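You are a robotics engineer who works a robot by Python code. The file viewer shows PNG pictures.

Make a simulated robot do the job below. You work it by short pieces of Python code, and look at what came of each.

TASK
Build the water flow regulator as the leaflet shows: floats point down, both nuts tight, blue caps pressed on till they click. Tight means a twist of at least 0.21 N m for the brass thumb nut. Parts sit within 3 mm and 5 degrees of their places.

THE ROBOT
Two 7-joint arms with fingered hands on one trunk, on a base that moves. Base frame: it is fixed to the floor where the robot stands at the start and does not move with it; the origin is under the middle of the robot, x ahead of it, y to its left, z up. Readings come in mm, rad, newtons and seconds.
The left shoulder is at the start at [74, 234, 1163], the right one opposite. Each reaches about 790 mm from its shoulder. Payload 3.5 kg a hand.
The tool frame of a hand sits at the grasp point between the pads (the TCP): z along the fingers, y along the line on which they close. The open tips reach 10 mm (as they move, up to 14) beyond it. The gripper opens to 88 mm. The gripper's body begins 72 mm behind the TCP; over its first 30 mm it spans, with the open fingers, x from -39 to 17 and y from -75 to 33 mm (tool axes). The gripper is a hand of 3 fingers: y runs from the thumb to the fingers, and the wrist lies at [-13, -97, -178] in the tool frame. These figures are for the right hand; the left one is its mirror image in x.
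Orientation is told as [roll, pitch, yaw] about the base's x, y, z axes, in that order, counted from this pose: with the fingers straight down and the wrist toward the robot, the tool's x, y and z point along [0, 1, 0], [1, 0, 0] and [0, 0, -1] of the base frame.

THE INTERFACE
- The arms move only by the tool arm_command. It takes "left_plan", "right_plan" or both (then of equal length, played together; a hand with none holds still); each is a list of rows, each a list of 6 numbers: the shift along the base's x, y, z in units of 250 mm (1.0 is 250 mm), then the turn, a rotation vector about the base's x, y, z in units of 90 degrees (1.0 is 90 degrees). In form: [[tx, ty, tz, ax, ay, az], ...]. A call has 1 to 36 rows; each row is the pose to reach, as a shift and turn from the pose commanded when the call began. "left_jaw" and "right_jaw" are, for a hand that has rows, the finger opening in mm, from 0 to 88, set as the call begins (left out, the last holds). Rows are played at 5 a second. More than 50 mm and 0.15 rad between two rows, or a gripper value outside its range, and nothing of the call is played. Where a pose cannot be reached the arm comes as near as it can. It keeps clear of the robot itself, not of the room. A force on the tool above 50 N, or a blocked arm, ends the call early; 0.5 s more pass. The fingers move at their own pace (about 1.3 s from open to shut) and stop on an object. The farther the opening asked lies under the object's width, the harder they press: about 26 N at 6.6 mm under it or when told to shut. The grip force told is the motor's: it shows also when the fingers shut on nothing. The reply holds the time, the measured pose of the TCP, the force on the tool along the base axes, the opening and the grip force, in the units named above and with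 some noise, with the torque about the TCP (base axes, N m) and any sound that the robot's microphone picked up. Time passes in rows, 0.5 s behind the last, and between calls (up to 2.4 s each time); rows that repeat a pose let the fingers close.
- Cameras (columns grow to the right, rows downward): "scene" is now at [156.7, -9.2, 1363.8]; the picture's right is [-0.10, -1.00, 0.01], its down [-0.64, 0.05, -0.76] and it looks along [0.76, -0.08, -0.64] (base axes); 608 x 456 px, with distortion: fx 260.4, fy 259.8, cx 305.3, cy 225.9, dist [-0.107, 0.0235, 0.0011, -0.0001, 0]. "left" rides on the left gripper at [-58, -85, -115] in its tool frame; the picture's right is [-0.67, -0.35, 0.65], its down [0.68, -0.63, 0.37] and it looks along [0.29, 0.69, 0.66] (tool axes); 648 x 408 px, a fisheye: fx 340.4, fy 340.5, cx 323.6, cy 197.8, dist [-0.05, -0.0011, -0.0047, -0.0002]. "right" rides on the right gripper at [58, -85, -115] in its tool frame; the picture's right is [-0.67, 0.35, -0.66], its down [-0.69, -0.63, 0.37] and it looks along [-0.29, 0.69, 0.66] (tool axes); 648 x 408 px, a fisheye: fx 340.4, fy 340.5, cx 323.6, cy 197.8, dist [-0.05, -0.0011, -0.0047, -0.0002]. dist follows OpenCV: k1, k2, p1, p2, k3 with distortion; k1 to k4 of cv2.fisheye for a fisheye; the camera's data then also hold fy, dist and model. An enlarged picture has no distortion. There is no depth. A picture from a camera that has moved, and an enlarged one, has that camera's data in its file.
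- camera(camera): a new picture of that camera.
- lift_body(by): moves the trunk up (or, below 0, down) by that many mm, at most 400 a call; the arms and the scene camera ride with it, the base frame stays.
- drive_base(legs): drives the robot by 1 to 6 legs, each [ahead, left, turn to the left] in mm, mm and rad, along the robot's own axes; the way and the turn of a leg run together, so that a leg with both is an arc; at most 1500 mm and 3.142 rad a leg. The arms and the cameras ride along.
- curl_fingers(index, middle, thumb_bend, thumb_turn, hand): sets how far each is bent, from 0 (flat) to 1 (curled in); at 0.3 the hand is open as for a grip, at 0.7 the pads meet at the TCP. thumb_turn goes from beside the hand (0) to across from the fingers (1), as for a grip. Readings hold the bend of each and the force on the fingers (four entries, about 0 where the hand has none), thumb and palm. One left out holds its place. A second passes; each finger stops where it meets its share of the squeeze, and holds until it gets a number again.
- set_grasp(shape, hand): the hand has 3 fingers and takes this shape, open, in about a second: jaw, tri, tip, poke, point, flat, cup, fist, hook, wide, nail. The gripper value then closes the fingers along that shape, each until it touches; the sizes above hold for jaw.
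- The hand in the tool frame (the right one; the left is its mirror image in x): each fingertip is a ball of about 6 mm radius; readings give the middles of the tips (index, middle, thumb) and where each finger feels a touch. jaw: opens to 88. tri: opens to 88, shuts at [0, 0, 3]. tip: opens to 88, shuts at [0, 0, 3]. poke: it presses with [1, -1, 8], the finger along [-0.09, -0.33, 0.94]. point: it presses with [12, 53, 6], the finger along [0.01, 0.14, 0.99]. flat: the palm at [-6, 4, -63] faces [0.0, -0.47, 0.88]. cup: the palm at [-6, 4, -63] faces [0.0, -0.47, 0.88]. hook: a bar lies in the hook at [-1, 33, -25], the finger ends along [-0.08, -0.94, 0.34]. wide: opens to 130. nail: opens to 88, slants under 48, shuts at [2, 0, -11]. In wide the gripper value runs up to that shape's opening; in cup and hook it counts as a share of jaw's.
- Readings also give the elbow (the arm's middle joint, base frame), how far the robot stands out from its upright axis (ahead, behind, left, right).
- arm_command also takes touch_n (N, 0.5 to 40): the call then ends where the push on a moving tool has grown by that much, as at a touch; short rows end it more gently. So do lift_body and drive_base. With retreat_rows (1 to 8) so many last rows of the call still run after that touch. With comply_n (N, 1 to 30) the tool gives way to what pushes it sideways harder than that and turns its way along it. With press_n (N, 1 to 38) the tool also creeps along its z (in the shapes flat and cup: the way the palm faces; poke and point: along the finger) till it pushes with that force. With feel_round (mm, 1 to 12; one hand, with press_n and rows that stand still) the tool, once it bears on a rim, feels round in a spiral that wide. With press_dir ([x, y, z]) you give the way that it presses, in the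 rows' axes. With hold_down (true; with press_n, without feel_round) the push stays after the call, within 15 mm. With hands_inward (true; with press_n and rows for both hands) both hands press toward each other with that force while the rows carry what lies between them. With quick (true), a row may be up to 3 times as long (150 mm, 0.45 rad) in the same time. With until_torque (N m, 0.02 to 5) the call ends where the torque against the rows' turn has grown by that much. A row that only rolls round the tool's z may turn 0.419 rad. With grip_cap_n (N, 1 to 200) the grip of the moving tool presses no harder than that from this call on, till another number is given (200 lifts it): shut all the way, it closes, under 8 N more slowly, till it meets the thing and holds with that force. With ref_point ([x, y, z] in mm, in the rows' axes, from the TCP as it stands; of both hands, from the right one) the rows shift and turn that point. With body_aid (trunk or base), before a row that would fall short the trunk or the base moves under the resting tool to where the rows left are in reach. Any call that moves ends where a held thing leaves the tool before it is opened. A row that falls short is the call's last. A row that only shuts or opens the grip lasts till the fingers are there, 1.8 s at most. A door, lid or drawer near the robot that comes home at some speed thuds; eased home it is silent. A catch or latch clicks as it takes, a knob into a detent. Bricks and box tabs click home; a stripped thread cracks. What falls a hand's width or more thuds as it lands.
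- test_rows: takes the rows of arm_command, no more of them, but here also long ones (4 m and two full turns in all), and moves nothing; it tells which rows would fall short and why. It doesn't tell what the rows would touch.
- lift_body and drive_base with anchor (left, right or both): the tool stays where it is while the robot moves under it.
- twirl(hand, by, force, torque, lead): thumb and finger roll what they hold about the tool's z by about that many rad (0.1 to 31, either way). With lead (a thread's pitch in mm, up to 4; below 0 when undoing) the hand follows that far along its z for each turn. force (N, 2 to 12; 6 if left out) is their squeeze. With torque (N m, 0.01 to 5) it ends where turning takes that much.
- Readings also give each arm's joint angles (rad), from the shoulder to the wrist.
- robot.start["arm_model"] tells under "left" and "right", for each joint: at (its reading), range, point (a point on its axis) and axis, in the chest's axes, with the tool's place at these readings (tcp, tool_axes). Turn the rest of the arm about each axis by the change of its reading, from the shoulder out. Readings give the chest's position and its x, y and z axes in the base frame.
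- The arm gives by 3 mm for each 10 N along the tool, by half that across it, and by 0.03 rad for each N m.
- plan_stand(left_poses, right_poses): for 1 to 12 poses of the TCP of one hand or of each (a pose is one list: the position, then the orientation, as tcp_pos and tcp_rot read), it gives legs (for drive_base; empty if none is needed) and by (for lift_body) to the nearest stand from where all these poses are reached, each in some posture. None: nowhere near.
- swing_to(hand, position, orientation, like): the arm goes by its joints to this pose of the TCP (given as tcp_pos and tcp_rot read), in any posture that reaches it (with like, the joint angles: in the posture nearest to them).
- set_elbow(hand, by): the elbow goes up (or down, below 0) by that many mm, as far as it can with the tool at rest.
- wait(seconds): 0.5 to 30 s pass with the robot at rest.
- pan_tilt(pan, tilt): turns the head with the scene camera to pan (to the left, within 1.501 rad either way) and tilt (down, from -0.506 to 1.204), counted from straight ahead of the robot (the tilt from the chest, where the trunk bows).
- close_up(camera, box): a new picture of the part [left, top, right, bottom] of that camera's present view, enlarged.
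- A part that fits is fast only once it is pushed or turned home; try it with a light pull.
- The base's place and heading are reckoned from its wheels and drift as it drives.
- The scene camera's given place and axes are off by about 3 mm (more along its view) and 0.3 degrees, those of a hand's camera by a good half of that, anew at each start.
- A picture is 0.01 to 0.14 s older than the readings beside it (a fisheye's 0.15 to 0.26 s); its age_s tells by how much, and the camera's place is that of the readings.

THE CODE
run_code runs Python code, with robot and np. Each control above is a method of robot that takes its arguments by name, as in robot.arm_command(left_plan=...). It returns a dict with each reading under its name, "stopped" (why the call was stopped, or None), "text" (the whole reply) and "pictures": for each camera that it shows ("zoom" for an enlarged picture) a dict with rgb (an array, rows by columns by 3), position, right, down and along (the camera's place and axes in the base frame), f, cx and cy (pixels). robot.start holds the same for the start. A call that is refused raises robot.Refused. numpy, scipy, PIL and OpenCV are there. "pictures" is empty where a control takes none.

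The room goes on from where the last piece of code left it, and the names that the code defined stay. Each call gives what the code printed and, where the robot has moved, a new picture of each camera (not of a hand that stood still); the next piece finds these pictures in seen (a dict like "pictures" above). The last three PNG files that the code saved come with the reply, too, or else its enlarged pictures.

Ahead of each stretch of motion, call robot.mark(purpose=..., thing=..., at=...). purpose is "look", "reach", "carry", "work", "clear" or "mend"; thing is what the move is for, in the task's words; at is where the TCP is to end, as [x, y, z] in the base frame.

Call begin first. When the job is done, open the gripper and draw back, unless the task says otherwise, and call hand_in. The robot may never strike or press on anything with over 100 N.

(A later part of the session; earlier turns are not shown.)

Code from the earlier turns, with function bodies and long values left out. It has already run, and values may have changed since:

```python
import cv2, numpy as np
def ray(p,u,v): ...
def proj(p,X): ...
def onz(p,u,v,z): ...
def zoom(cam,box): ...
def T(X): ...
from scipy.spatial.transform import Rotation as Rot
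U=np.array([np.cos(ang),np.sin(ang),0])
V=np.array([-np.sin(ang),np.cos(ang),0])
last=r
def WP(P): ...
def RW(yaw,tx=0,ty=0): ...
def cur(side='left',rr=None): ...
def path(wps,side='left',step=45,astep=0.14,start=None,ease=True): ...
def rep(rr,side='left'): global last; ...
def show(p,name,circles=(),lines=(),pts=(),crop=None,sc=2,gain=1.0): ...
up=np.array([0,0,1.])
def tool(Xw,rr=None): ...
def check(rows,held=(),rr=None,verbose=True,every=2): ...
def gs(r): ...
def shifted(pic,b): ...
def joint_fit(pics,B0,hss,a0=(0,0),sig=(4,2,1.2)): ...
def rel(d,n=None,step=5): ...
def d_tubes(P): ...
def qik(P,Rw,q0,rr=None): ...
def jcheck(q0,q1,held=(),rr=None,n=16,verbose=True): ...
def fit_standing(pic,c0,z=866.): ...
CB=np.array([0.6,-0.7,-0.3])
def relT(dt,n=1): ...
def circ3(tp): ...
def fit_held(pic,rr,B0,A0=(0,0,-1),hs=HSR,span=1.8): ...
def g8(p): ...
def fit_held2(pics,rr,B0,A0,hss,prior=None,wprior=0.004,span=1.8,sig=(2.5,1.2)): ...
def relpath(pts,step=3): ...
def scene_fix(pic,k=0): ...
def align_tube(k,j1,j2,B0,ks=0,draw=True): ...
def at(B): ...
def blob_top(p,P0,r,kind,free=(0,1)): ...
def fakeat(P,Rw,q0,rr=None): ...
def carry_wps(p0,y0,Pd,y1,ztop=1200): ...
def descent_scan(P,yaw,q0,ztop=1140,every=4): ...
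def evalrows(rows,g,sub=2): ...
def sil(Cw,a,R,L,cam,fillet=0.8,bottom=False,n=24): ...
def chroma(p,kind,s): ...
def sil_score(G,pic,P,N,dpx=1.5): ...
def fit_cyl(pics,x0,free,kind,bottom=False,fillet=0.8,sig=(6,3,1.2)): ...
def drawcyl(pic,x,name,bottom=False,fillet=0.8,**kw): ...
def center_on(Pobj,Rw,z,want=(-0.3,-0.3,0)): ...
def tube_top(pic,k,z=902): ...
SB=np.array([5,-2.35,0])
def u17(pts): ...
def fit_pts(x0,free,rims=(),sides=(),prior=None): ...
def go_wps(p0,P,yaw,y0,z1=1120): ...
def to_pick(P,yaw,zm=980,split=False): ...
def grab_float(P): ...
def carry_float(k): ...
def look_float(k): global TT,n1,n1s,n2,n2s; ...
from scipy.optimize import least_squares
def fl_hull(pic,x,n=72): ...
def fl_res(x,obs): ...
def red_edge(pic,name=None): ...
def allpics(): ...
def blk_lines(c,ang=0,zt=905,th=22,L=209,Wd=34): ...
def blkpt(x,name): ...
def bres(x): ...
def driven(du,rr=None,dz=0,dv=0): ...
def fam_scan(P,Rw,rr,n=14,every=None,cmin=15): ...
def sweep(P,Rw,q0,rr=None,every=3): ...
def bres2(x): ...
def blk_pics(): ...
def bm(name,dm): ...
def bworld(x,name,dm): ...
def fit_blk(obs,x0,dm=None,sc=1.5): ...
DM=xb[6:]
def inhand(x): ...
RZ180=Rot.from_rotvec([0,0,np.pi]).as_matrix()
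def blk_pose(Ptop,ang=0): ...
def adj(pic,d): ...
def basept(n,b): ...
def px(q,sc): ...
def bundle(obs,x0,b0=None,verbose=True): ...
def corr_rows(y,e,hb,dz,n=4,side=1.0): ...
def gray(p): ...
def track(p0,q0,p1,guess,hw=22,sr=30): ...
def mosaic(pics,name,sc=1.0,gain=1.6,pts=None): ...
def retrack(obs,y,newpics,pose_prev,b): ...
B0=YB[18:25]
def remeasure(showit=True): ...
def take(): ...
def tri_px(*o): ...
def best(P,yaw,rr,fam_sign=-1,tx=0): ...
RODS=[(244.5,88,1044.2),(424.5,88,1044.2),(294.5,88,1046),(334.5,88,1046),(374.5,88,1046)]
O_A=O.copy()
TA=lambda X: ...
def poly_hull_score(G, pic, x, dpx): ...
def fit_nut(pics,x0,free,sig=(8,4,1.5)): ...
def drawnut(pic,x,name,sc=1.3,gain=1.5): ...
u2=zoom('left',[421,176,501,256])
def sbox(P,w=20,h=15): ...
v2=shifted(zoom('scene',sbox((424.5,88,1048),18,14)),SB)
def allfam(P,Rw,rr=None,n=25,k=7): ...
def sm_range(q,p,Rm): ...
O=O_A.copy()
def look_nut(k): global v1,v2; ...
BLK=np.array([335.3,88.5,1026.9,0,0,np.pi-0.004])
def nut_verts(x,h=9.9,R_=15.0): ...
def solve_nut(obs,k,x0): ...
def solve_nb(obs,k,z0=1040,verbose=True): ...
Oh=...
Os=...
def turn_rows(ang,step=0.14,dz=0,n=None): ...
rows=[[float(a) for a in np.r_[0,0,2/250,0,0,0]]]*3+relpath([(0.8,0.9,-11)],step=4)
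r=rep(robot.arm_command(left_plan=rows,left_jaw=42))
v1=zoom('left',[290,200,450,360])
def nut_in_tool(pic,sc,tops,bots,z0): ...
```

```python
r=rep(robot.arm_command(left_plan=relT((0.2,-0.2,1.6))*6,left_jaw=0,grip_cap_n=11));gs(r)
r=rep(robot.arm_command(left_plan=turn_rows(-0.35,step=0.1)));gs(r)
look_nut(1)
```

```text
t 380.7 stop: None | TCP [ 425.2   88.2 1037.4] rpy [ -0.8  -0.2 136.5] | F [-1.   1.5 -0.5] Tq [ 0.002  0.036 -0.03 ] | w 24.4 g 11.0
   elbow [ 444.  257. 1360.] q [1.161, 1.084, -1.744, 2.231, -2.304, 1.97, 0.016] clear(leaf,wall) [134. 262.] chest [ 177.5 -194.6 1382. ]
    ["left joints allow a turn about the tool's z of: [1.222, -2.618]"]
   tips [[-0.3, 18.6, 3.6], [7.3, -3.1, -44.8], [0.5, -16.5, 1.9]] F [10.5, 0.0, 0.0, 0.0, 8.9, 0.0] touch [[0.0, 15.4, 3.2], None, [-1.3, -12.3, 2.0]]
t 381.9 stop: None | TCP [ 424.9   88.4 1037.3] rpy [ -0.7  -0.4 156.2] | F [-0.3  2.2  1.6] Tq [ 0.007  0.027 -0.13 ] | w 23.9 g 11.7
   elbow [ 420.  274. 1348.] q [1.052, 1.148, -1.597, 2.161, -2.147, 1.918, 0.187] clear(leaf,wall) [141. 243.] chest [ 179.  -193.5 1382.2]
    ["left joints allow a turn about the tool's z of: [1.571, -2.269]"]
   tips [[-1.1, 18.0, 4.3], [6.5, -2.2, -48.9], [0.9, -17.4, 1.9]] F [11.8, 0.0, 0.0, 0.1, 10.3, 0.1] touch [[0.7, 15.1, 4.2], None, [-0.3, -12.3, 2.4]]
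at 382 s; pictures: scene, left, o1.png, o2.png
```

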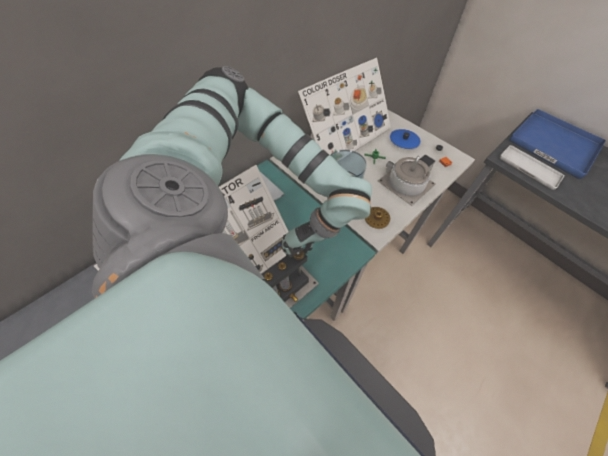

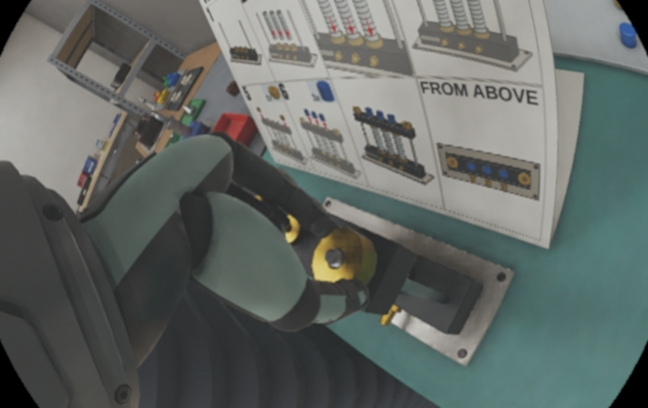

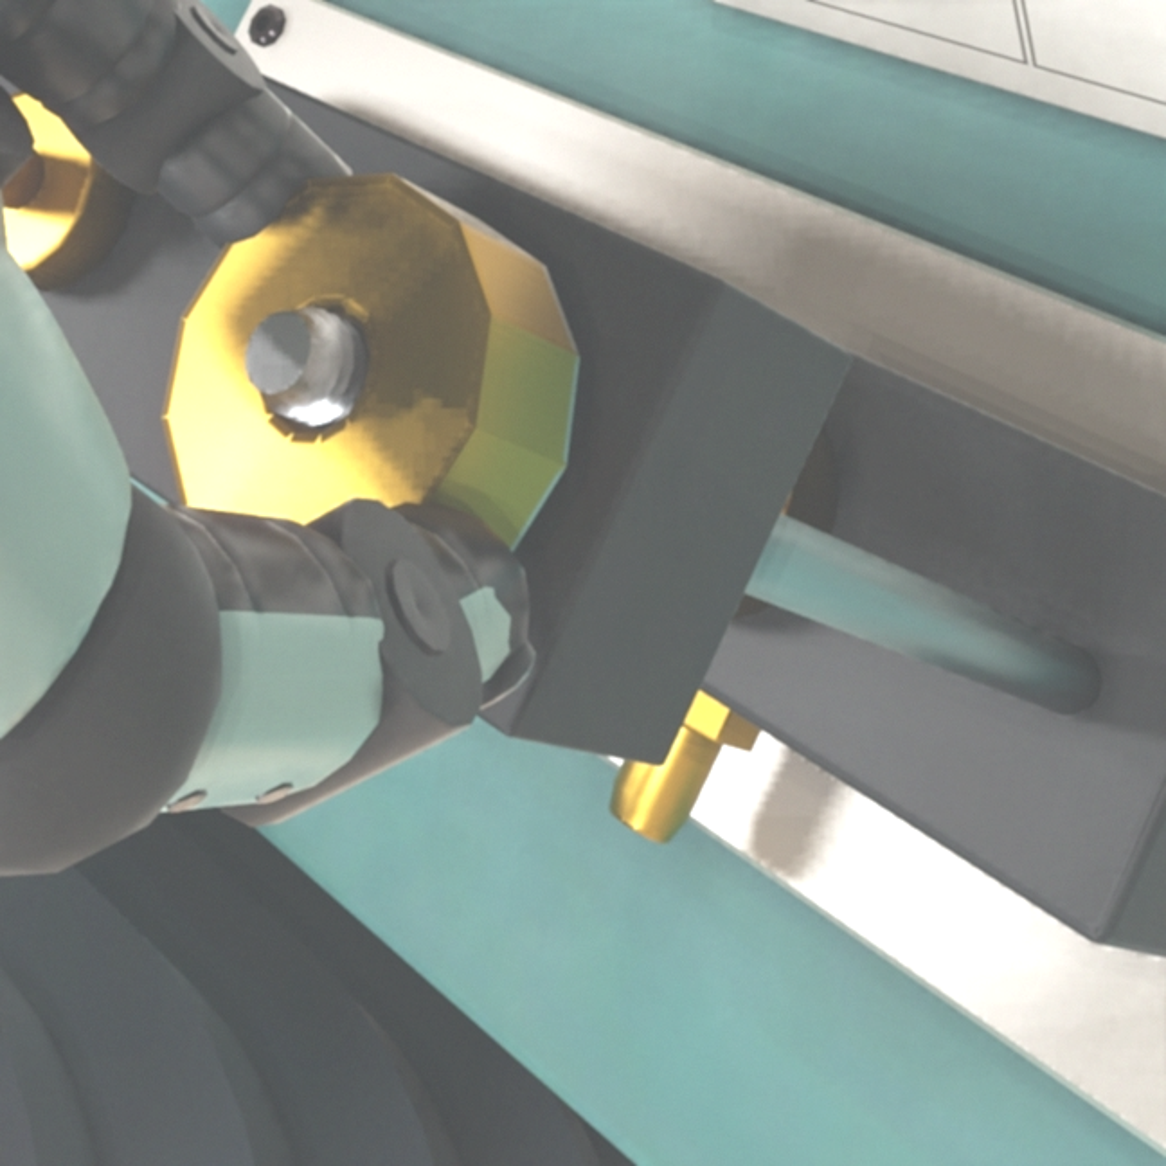

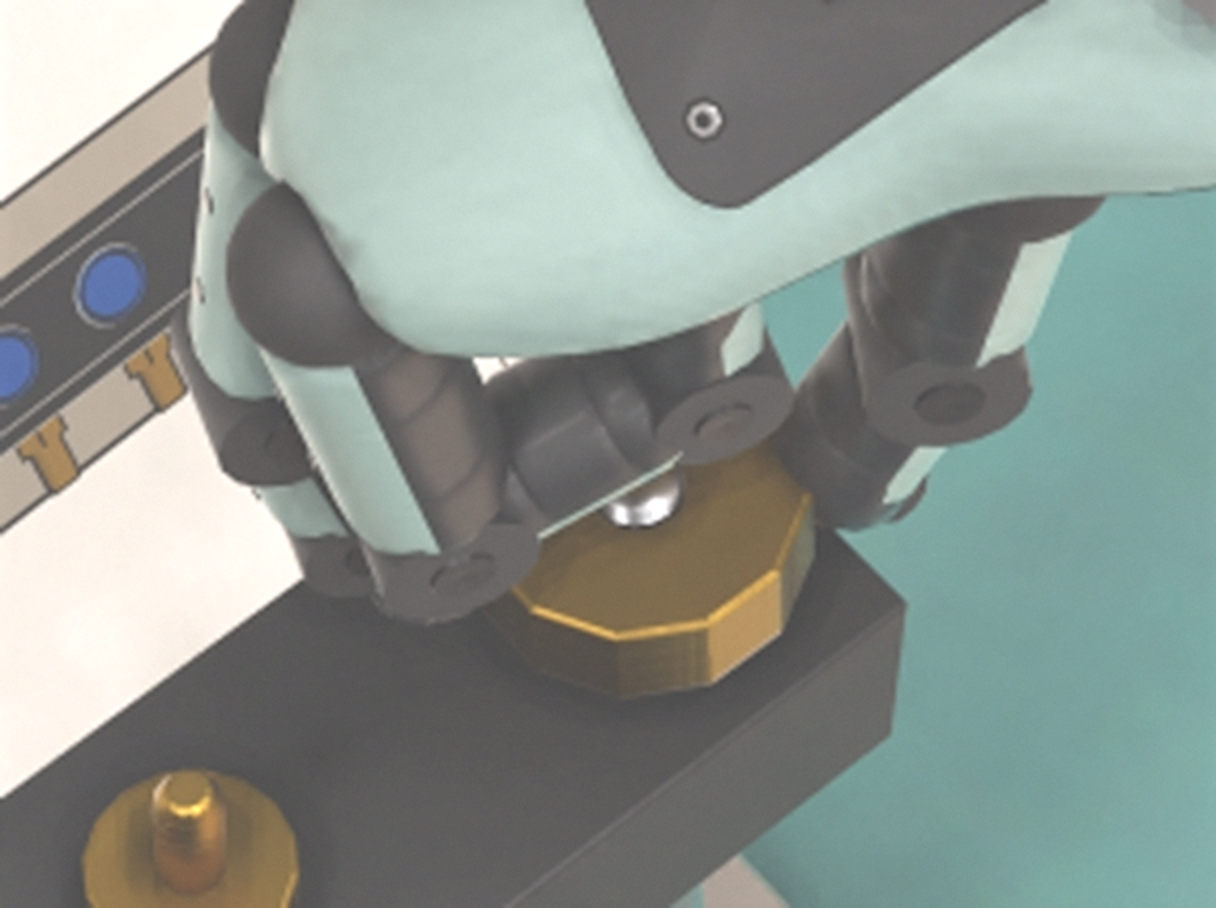

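```python
r=rep(robot.arm_command(left_plan=turn_rows(-0.8,step=0.14,dz=0.15)));gs(r)
r=rep(robot.arm_command(left_plan=turn_rows(-1.35,step=0.14,dz=0.25)));gs(r)
look_nut(1)
```

```text
t 384.1 stop: None | TCP [ 424.9   87.9 1037.7] rpy [  -1.    -0.5 -157.5] | F [-0.4  2.7  2.1] Tq [ 0.016 -0.026 -0.06 ] | w 22.3 g 10.8
   elbow [ 360.  313. 1341.] q [0.759, 1.314, -1.271, 2.084, -1.806, 1.641, 0.702] clear(leaf,wall) [105. 205.] chest [ 178.7 -193.6 1382.2]
    ["left joints allow a turn about the tool's z of: [2.269, -1.571]"]
   tips [[-1.4, 17.4, 3.1], [6.5, -2.2, -48.9], [-1.0, -18.0, 2.5]] F [9.7, 0.0, 0.1, 0.0, 10.1, 0.0] touch [[0.1, 14.2, 2.7], None, [-2.1, -14.1, 2.7]]
t 386.4 stop: None | TCP [ 425.1   89.  1038.4] rpy [ -1.1  -0.3 -80.2] | F [-1.3  1.9 -1. ] Tq [-0.014  0.003 -0.04 ] | w 22.5 g 10.7
   elbow [ 254.  345. 1387.] q [0.232, 1.637, -0.953, 2.276, -1.496, 0.599, 1.932] clear(leaf,wall) [102. 171.] chest [ 177.2 -192.9 1382.2]
    ["left joints allow a turn about the tool's z of: [3.665, -0.175]"]
   tips [[0.5, 17.4, 3.3], [6.5, -2.2, -48.9], [-0.3, -19.3, 3.6]] F [9.1, 0.0, 0.1, 0.0, 10.9, 0.0] touch [[-0.1, 12.9, 3.2], None, [-0.1, -14.7, 3.0]]
at 386 s; pictures: scene, left, o1.png, o2.png
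```

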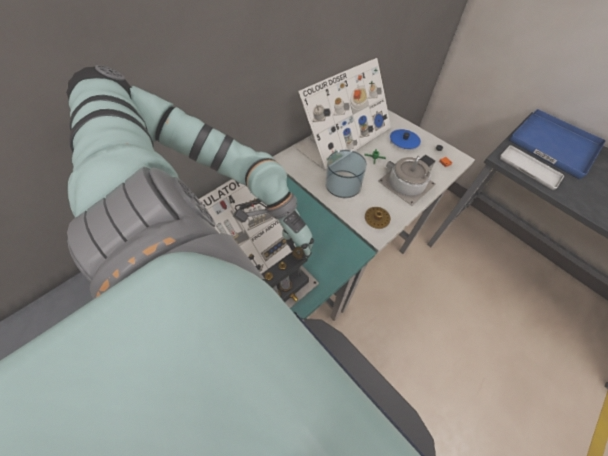

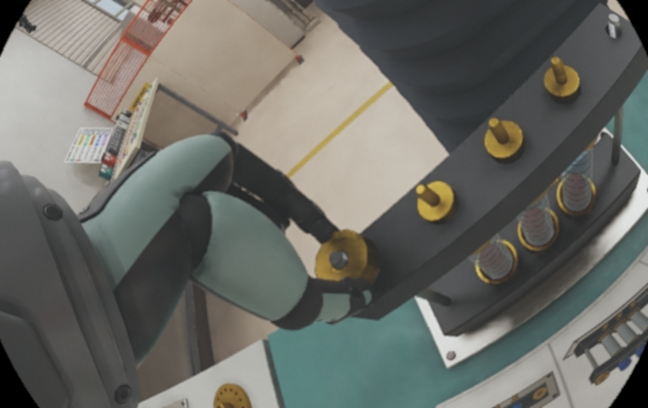

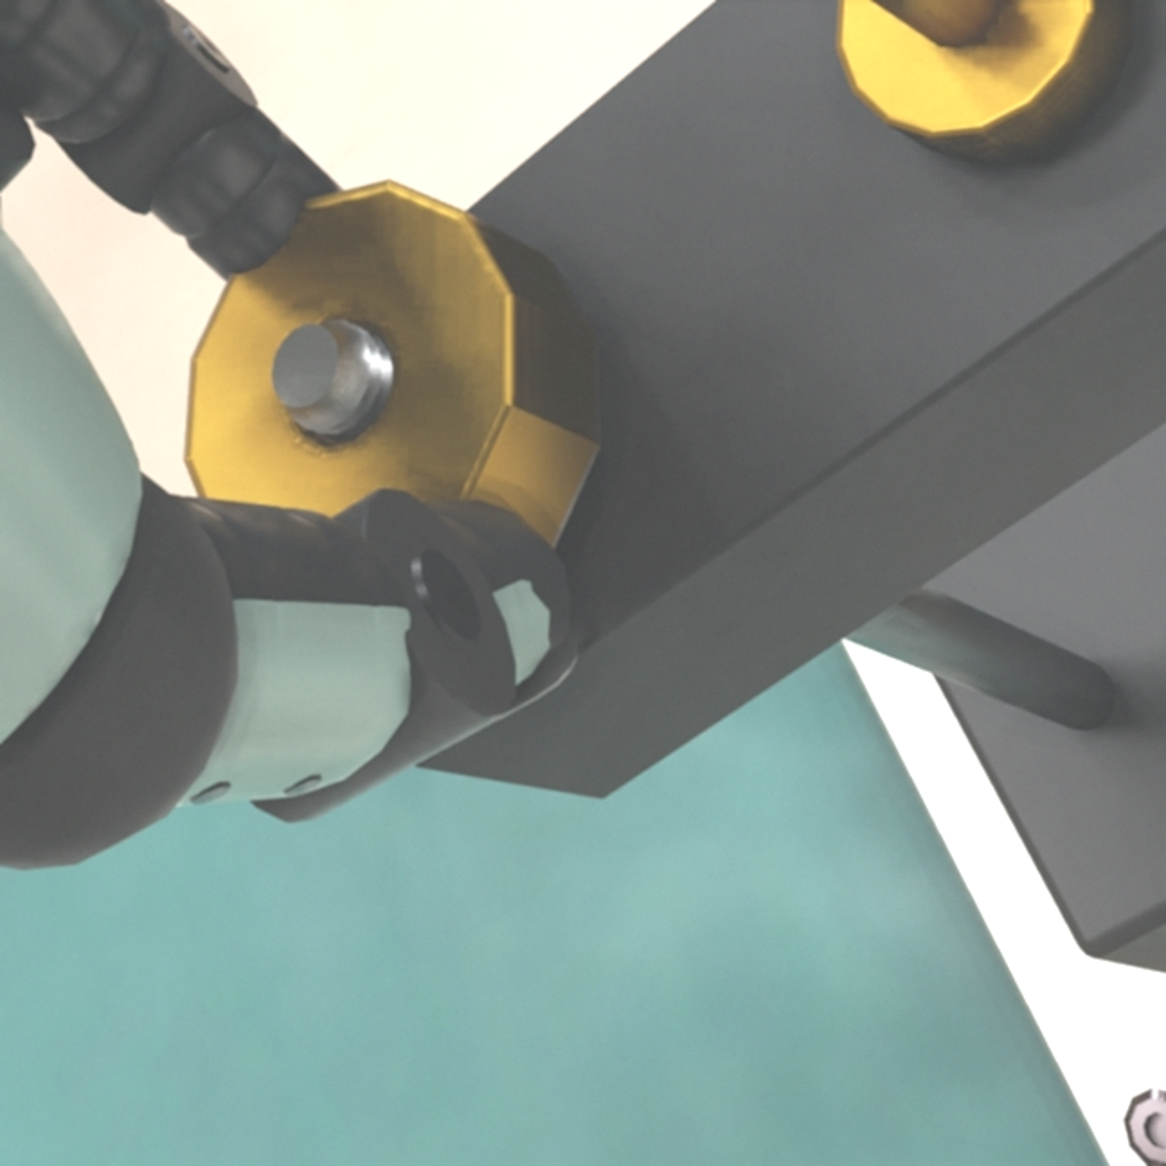

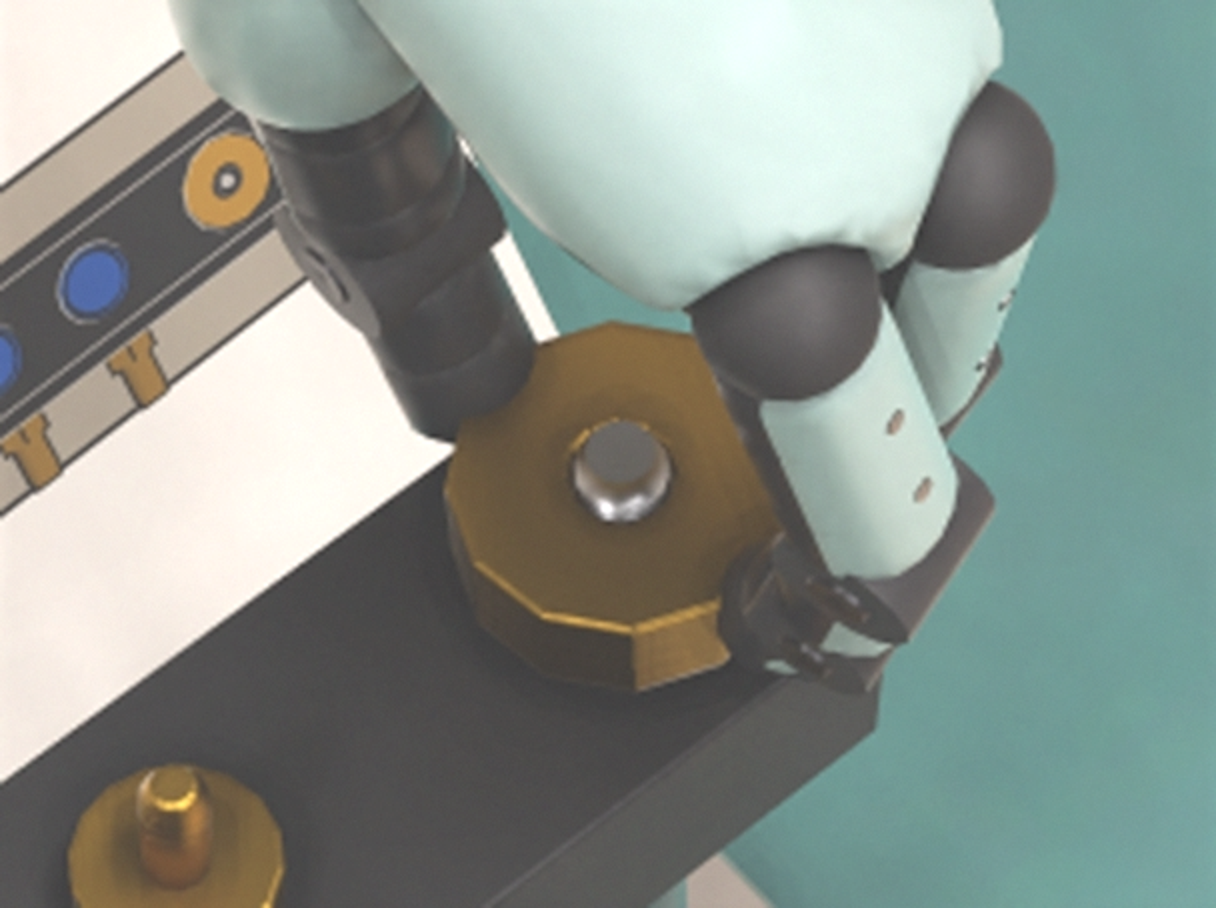

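```python
r=rep(robot.twirl(hand='left',by=-6.3,force=7));gs(r)
look_nut(1)
w1=zoom('left',[570,5,645,80]);show(w1,'o3',sc=1.0,gain=1.4)
```

```text
t 406.9 stop: None | TCP [ 425.8   87.8 1038.8] rpy [ -1.1  -0.3 -80.2] | F [-0.4  1.  -0.2] Tq [0.053 0.009 0.01 ] | w 29.4 g 0.0
   elbow [ 258.  346. 1385.] q [0.234, 1.634, -0.953, 2.274, -1.496, 0.602, 1.93] clear(leaf,wall) [103. 172.] chest [ 176.8 -194.  1382.1]
    ['fingers rolled: -6.283', 'strokes: 10']
   tips [[-4.5, 20.7, 2.7], [6.7, -2.8, -44.5], [5.3, -21.6, 3.0]] F [0.0, 0.0, 0.2, 0.0, 0.4, 0.0] touch [None, None, [3.9, -15.1, 3.7]]
at 407 s; pictures: scene, left, o1.png, o2.png, o3.png
```

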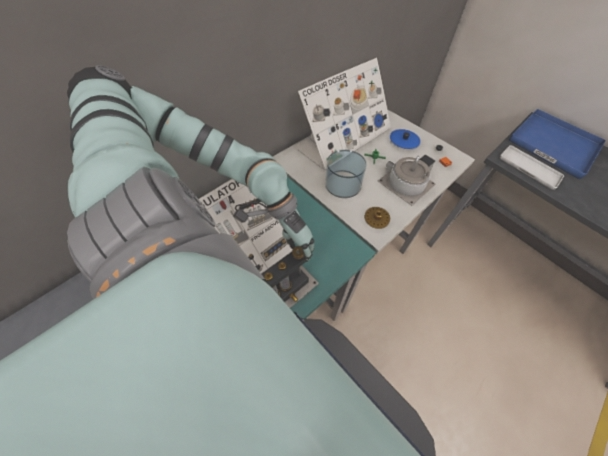

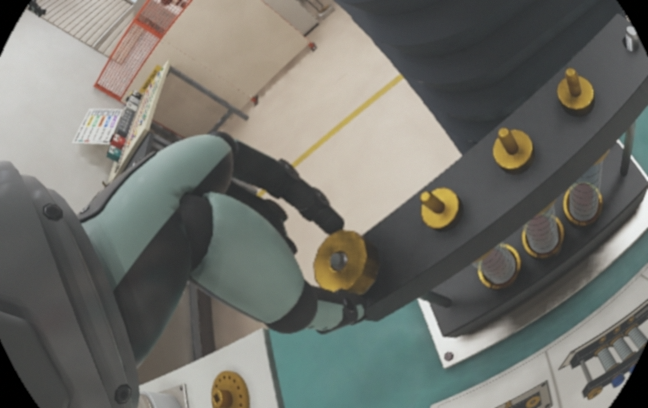

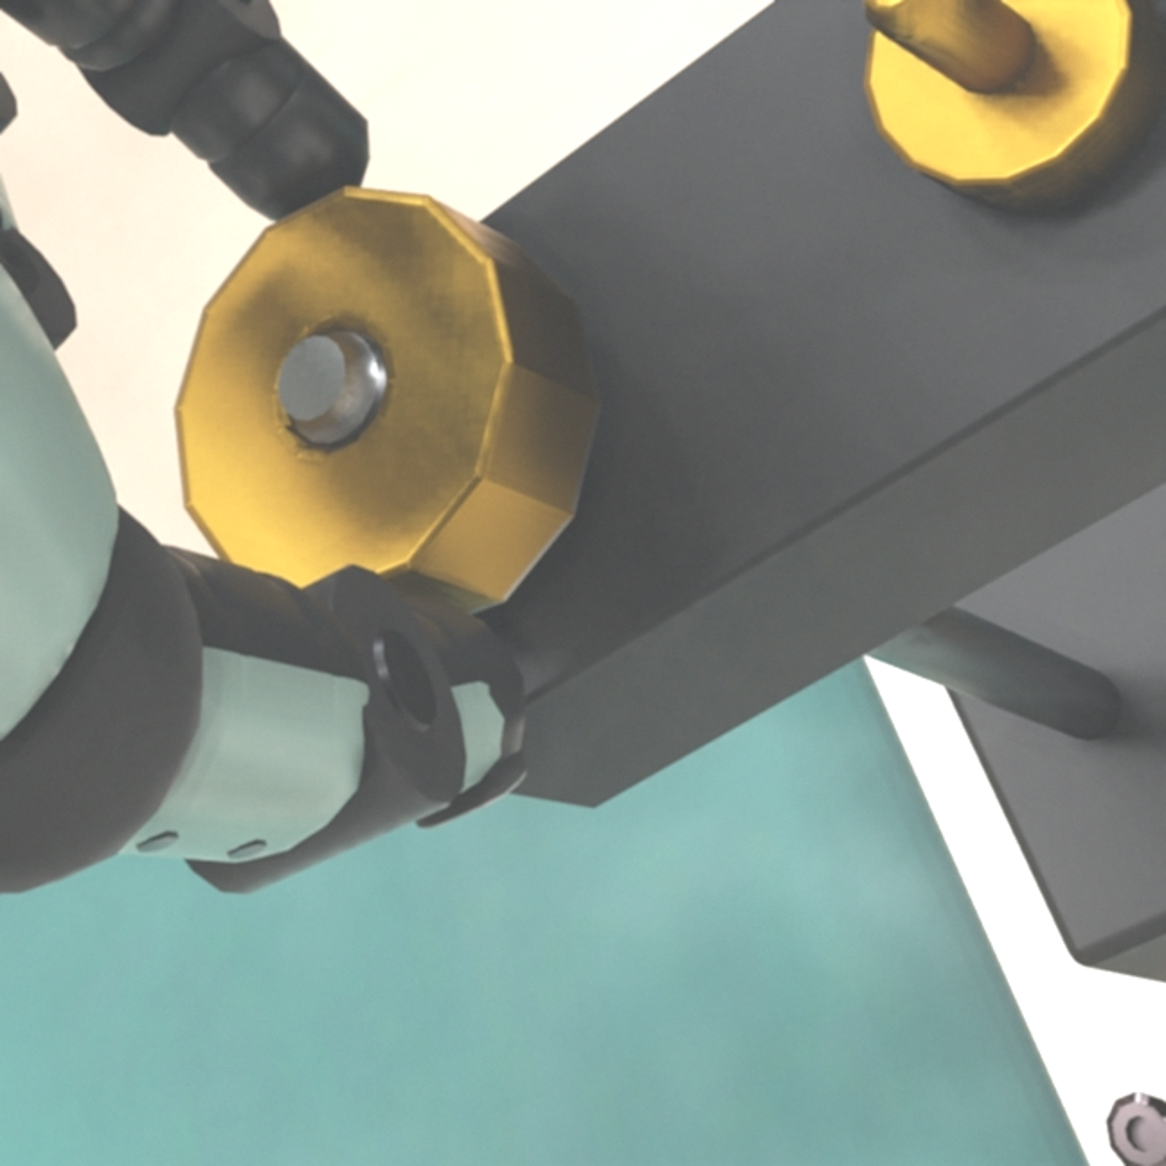

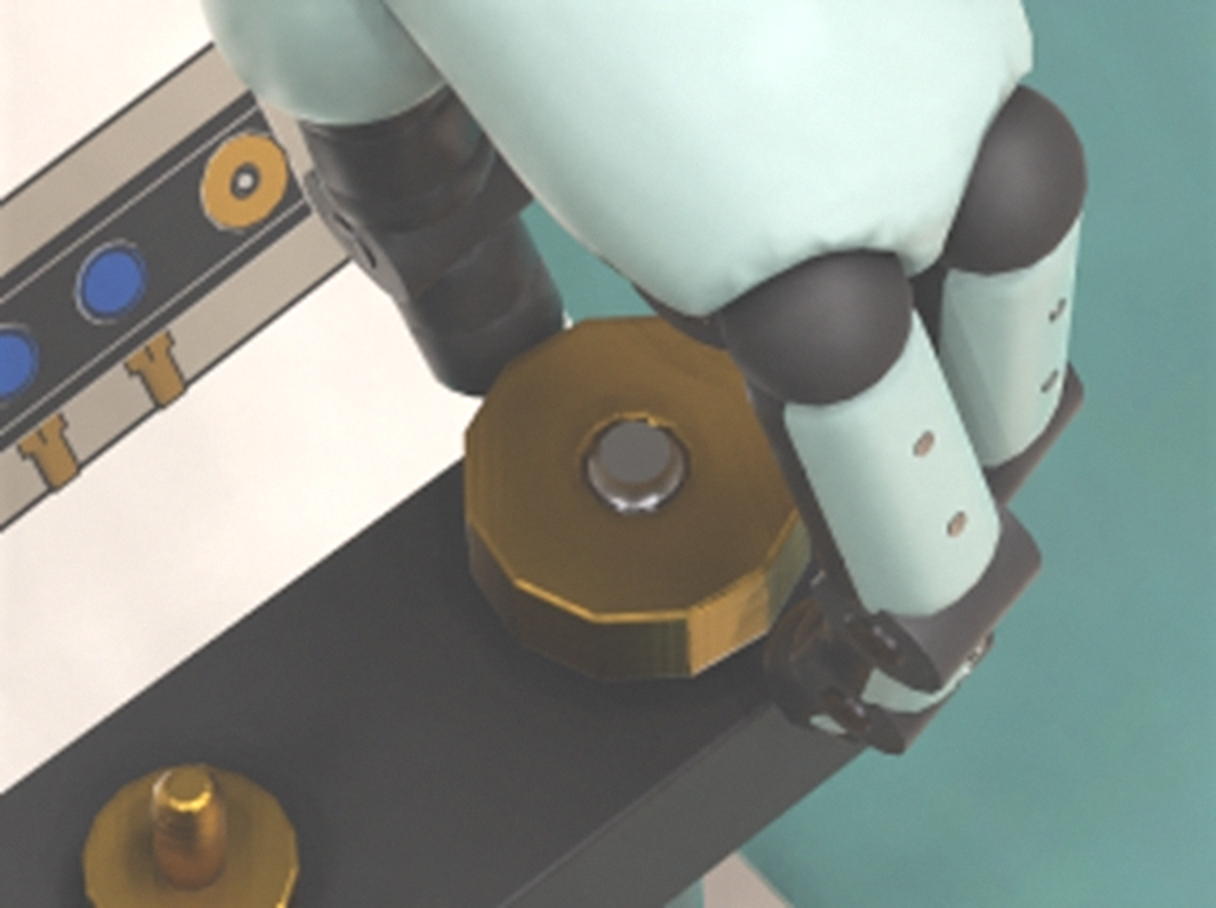

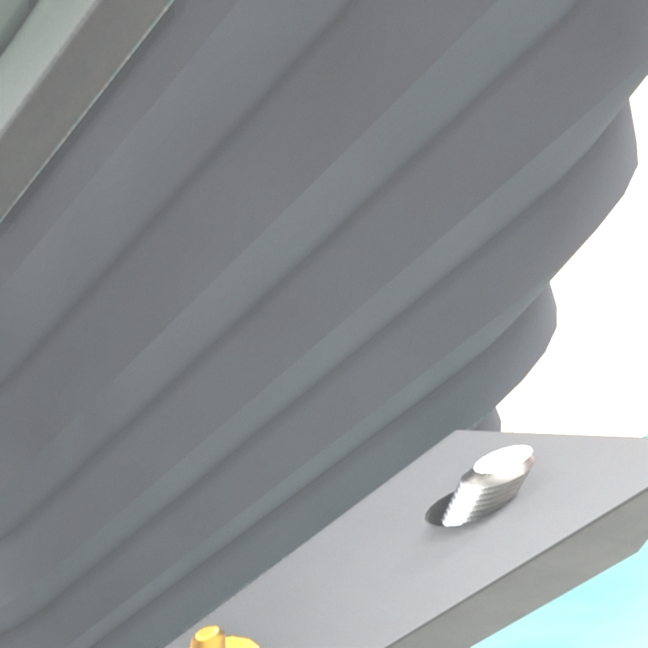

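```python
w1=zoom('left',[480,40,640,240]);show(w1,'o1',sc=1.8,gain=1.4)
w3=zoom('left',[395,165,495,265]);show(w3,'o2',sc=1.0,gain=1.3)
w2=shifted(zoom('scene',sbox((380,88,1000),35,30)),SB);show(w2,'o3',sc=2,gain=1.4)
```

```text
at 407 s; pictures: o1.png, o2.png, o3.png
```

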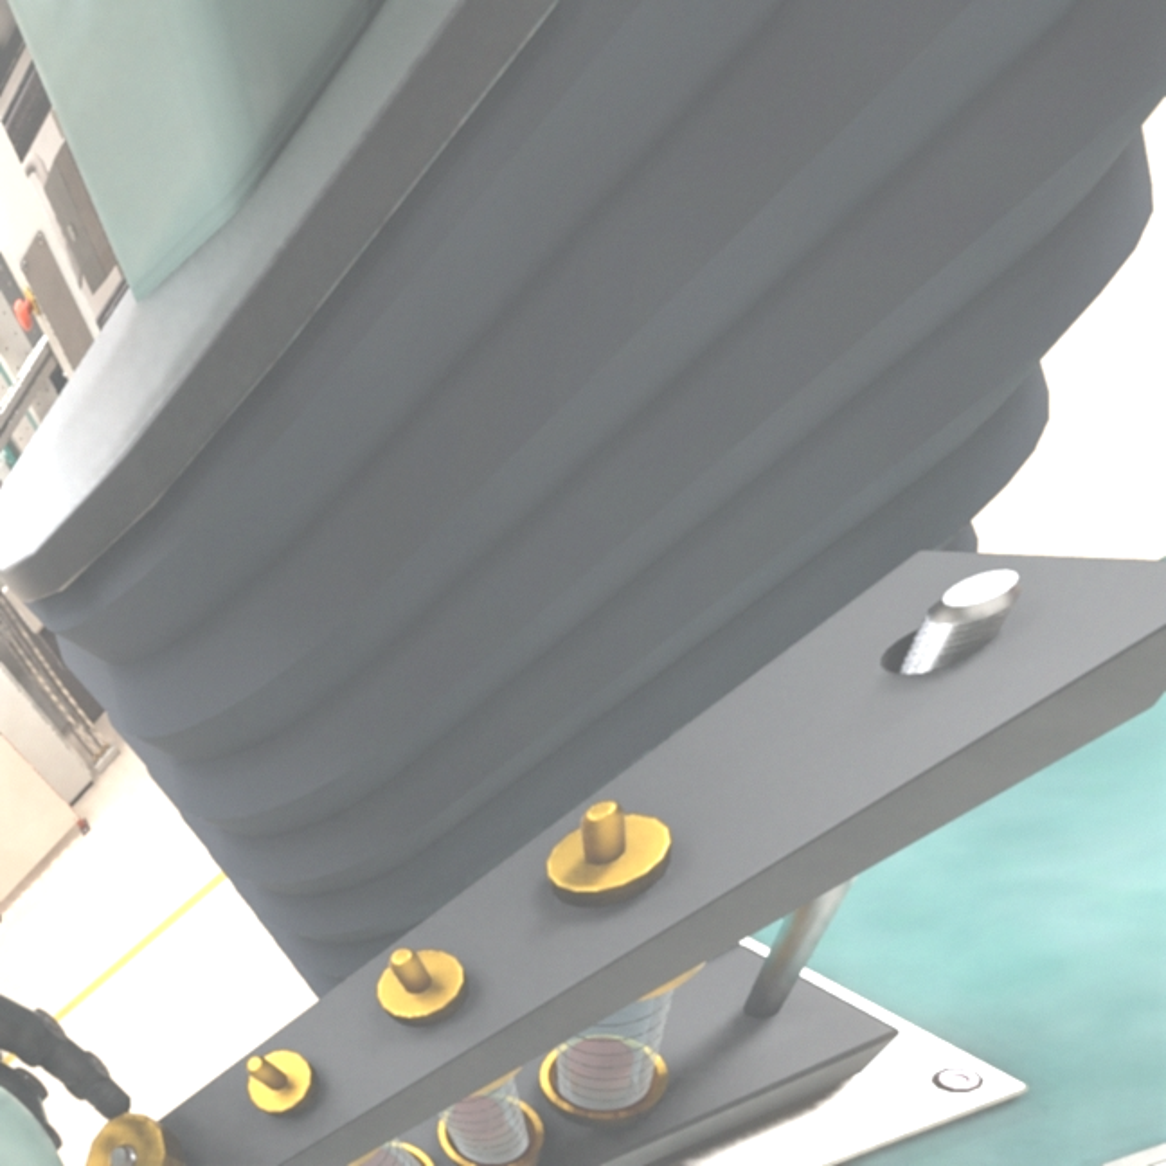

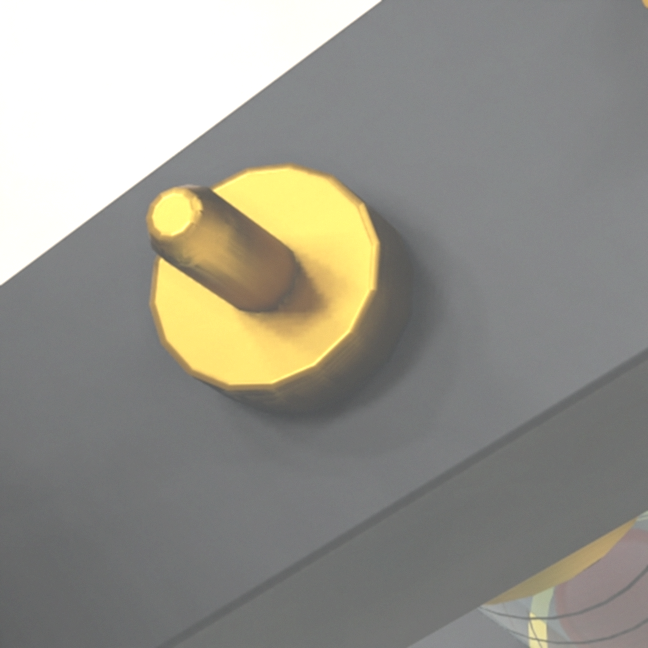

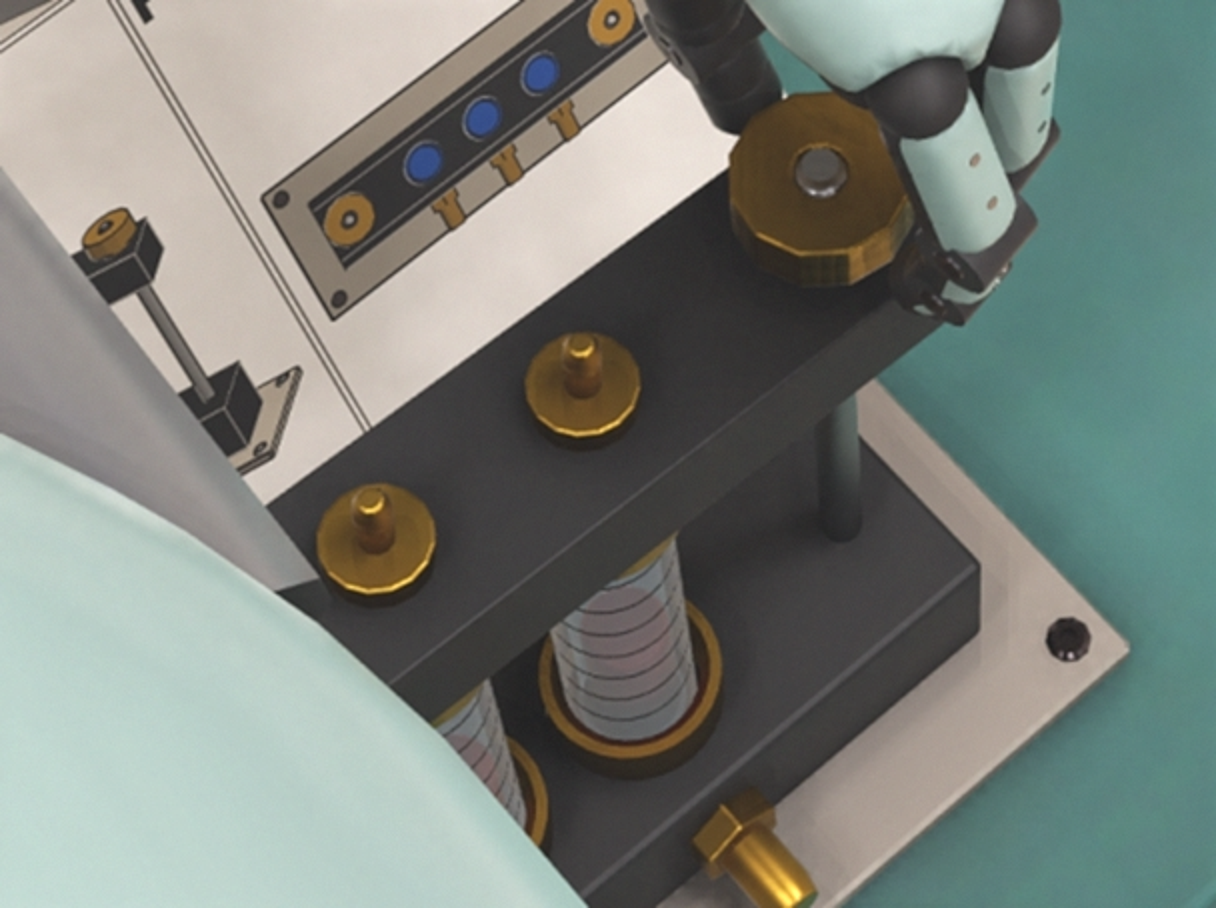

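```python
O_keep=O.copy();O=O_A+U*4.0+V*0.5
xx,s_=fit_nut([u2],[537.56,487.39,887,15,10,0.04,0,0],(0,1,4,5));print(xx)
cs=[(xx[:3],4.2,'white'),(xx[:3]-[0,0,10],4.2,'cyan'),(xx[:3]-[0,0,14],4.2,'lime'),(xx[:3]-[0,0,16],4.2,'red')]
show(u2,'o1',circles=cs,crop=(215,235,365,365),sc=7,gain=1.5)
O=O_keep
obs=[('h',w1,1.8,{'s2':(602,810),'k2':(609,853),'s1':(401,956),'k1':(421,985),'s0':(255,1063),'k0':(279,1081),'c++t':(918,551),'Bc-+':(897,1033),'Bw-+':(958,1078),'Bk0':(604,1077),'R1':([(746,1010),(785,918)],[(780,1010),(852,882)])}),
('h',w3,1.0,{'s0':(175,214),'k0':(265,277)}),
('h',v1,1.8,{'c--b':(596,807),'Bw++':(1143,1130),'Bc++':(1078,960),'R2':([(955,607),(1105,678)],[(870,657),(1078,736)])}),
('s',w2,2,{'s0':(582,344),'k0':(583,386),'s1':(370,498),'k1':(376,540),'Bw+-':(1069,638),'Bc+-':(980,565),'Bk2':(630,675),'R2':([(817,420),(823,530)],[(856,400),(861,525)])})]
y,e,hb=bundle(obs,BLK,B0)
print('block top at rods',[T(bworld(y,n,DM)).round(2) for n in ('h+','h-')])
lf=zoom('scene',sbox((330,215,965),14,11));show(lf,'o2',sc=1.5)
```

```text
[537.565 487.387 887.     15.     10.004   0.039   0.      0.   ]
rms 0.33 max 1.33 base []
hand d [2.33 0.16 0.9 ] [-0.02  0.27 -0.29] scene d [2.21 2.12 1.58] [ 0.    0.37 -0.23]
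block top [ 335.91   87.81 1030.62] rot err deg [0.23 4.   0.53]
hole bottoms rel rods [ -0.02  -0.96 -29.76] [ -0.47   0.74 -42.31]
block top at rods [array([ 246.13,   86.95, 1036.9 ]), array([ 425.69,   88.66, 1024.35])]
at 407 s; pictures: o1.png, o2.png
```

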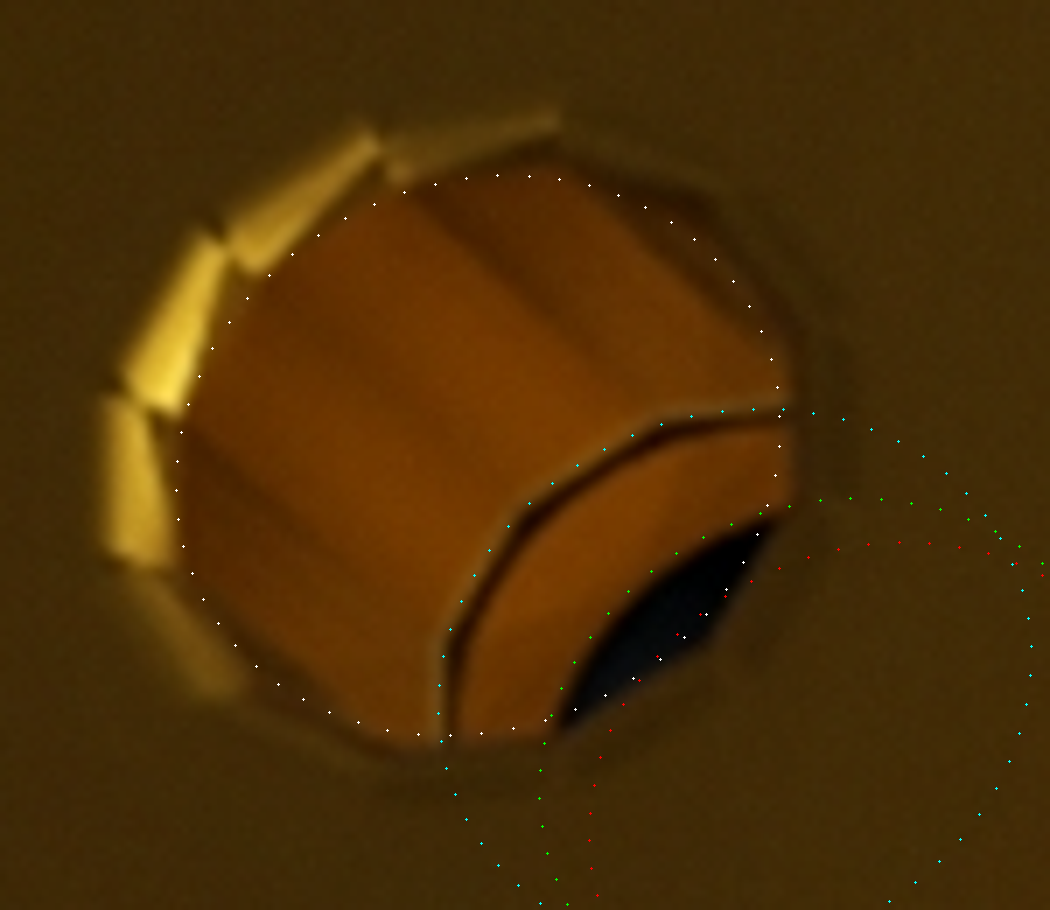

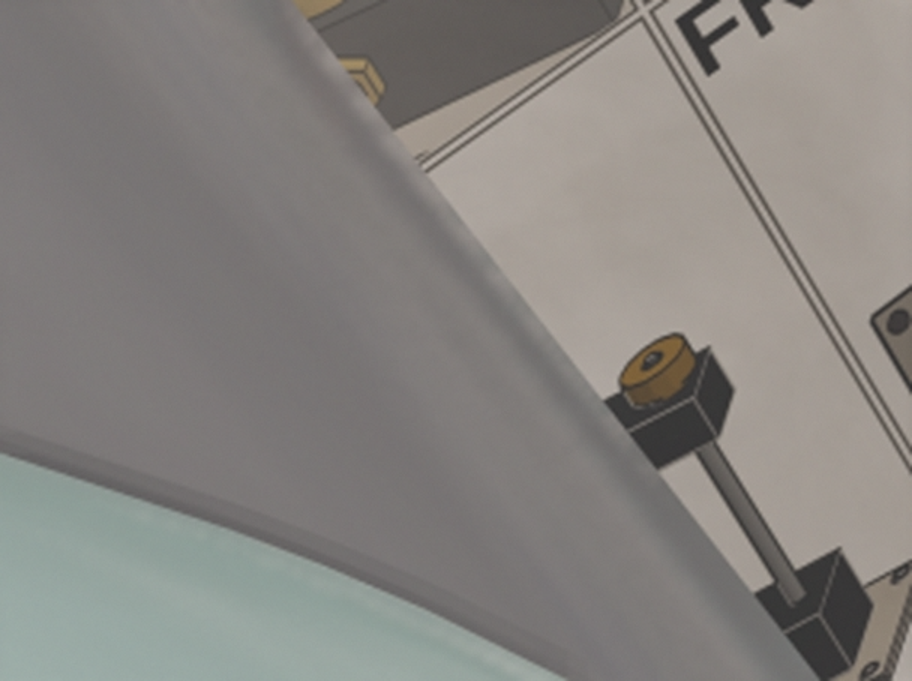

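```python
r=rep(robot.twirl(hand='left',by=-1.6,force=7));gs(r)
look_nut(1)
N2=np.array([541.5,488.,885.3]);RN=RW(47)
p0=T(cur()[0])
wpsN=[(p0+[2,3,45],None),((470,150,1135),RW(-66)),((520,250,1172),RW(-35)),((545,360,1165),RW(5)),((543,460,1105),RW(38)),((541.5,488,1035),RN)]
qs=check(path(wpsN),every=2)
```

```text
t 418.0 stop: None | TCP [ 425.9   87.7 1038.9] rpy [ -1.1  -0.3 -80.2] | F [ 0.3 -0.1  0.4] Tq [ 0.005 -0.009 -0.02 ] | w 24.3 g 0.0
   elbow [ 258.  346. 1385.] q [0.234, 1.634, -0.953, 2.274, -1.496, 0.602, 1.93] clear(leaf,wall) [103. 172.] chest [ 176.8 -194.1 1382.1]
    ['fingers rolled: -1.693', 'strokes: 4']
   tips [[-6.1, 19.8, 4.2], [6.6, -1.6, -43.4], [6.7, -22.9, 3.1]] F [0.0, 0.1, 0.0, 0.0, 0.1, 0.1] touch None
0 [ 424.   89. 1062.] elb [ 250.  347. 1405.] [ 0.24  1.7  -0.92  2.32 -1.43  0.61  1.92] leaf,wall,rod,held [117. 172.  45.  -9.] lim 0.2
2 [ 455.  131. 1125.] elb [ 234.  334. 1478.] [ 0.26  1.94 -0.82  2.3  -0.99  0.59  1.73] leaf,wall,rod,held [128. 185. 110.  70.] lim 0.22
4 [ 489.  188. 1155.] elb [ 223.  321. 1511.] [ 0.3   2.07 -0.87  2.17 -0.69  0.56  1.67] leaf,wall,rod,held [ 98. 198. 169.  93.] lim 0.34
6 [ 513.  237. 1172.] elb [ 218.  314. 1524.] [ 0.31  2.12 -0.89  2.08 -0.58  0.5   1.8 ] leaf,wall,rod,held [ 83. 205. 222.  65.] lim 0.44
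8 [ 528.  283. 1172.] elb [ 219.  312. 1528.] [ 0.24  2.13 -0.87  2.   -0.54  0.39  2.01] leaf,wall,rod,held [ 73. 198. 260.  47.] lim 0.43
10 [ 539.  325. 1169.] elb [ 229.  309. 1533.] [ 0.05  2.15 -0.74  1.92 -0.57  0.25  2.33] leaf,wall,rod,held [ 77. 181. 282.  54.] lim 0.41
12 [ 543.  369. 1164.] elb [ 250.  301. 1542.] [-0.24  2.21 -0.56  1.84 -0.52  0.12  2.61] leaf,wall,rod,held [ 88. 163. 284.  73.] lim 0.36
14 [ 542.  417. 1144.] elb [ 283.  295. 1537.] [-0.62  2.26 -0.34  1.71 -0.37 -0.    2.82] leaf,wall,rod,held [101. 129. 288. 102.] lim 0.19
16 [ 541.  459. 1105.] elb [ 321.  294. 1508.] [-1.08  2.32 -0.06  1.53 -0.21 -0.08  2.97] leaf,wall,rod,held [ 97.  82. 295. 138.] lim 0.03
18 [ 541.  459. 1105.] elb [ 321.  294. 1508.] [-1.08  2.32 -0.06  1.53 -0.21 -0.08  2.97] leaf,wall,rod,held [ 97.  82. 295. 138.] lim 0.03
rows 19 worst leaf,wall,rod/held,limit [73.33 81.98 -9.35  0.03]
at 418 s; pictures: scene, o1.png, o2.png
```

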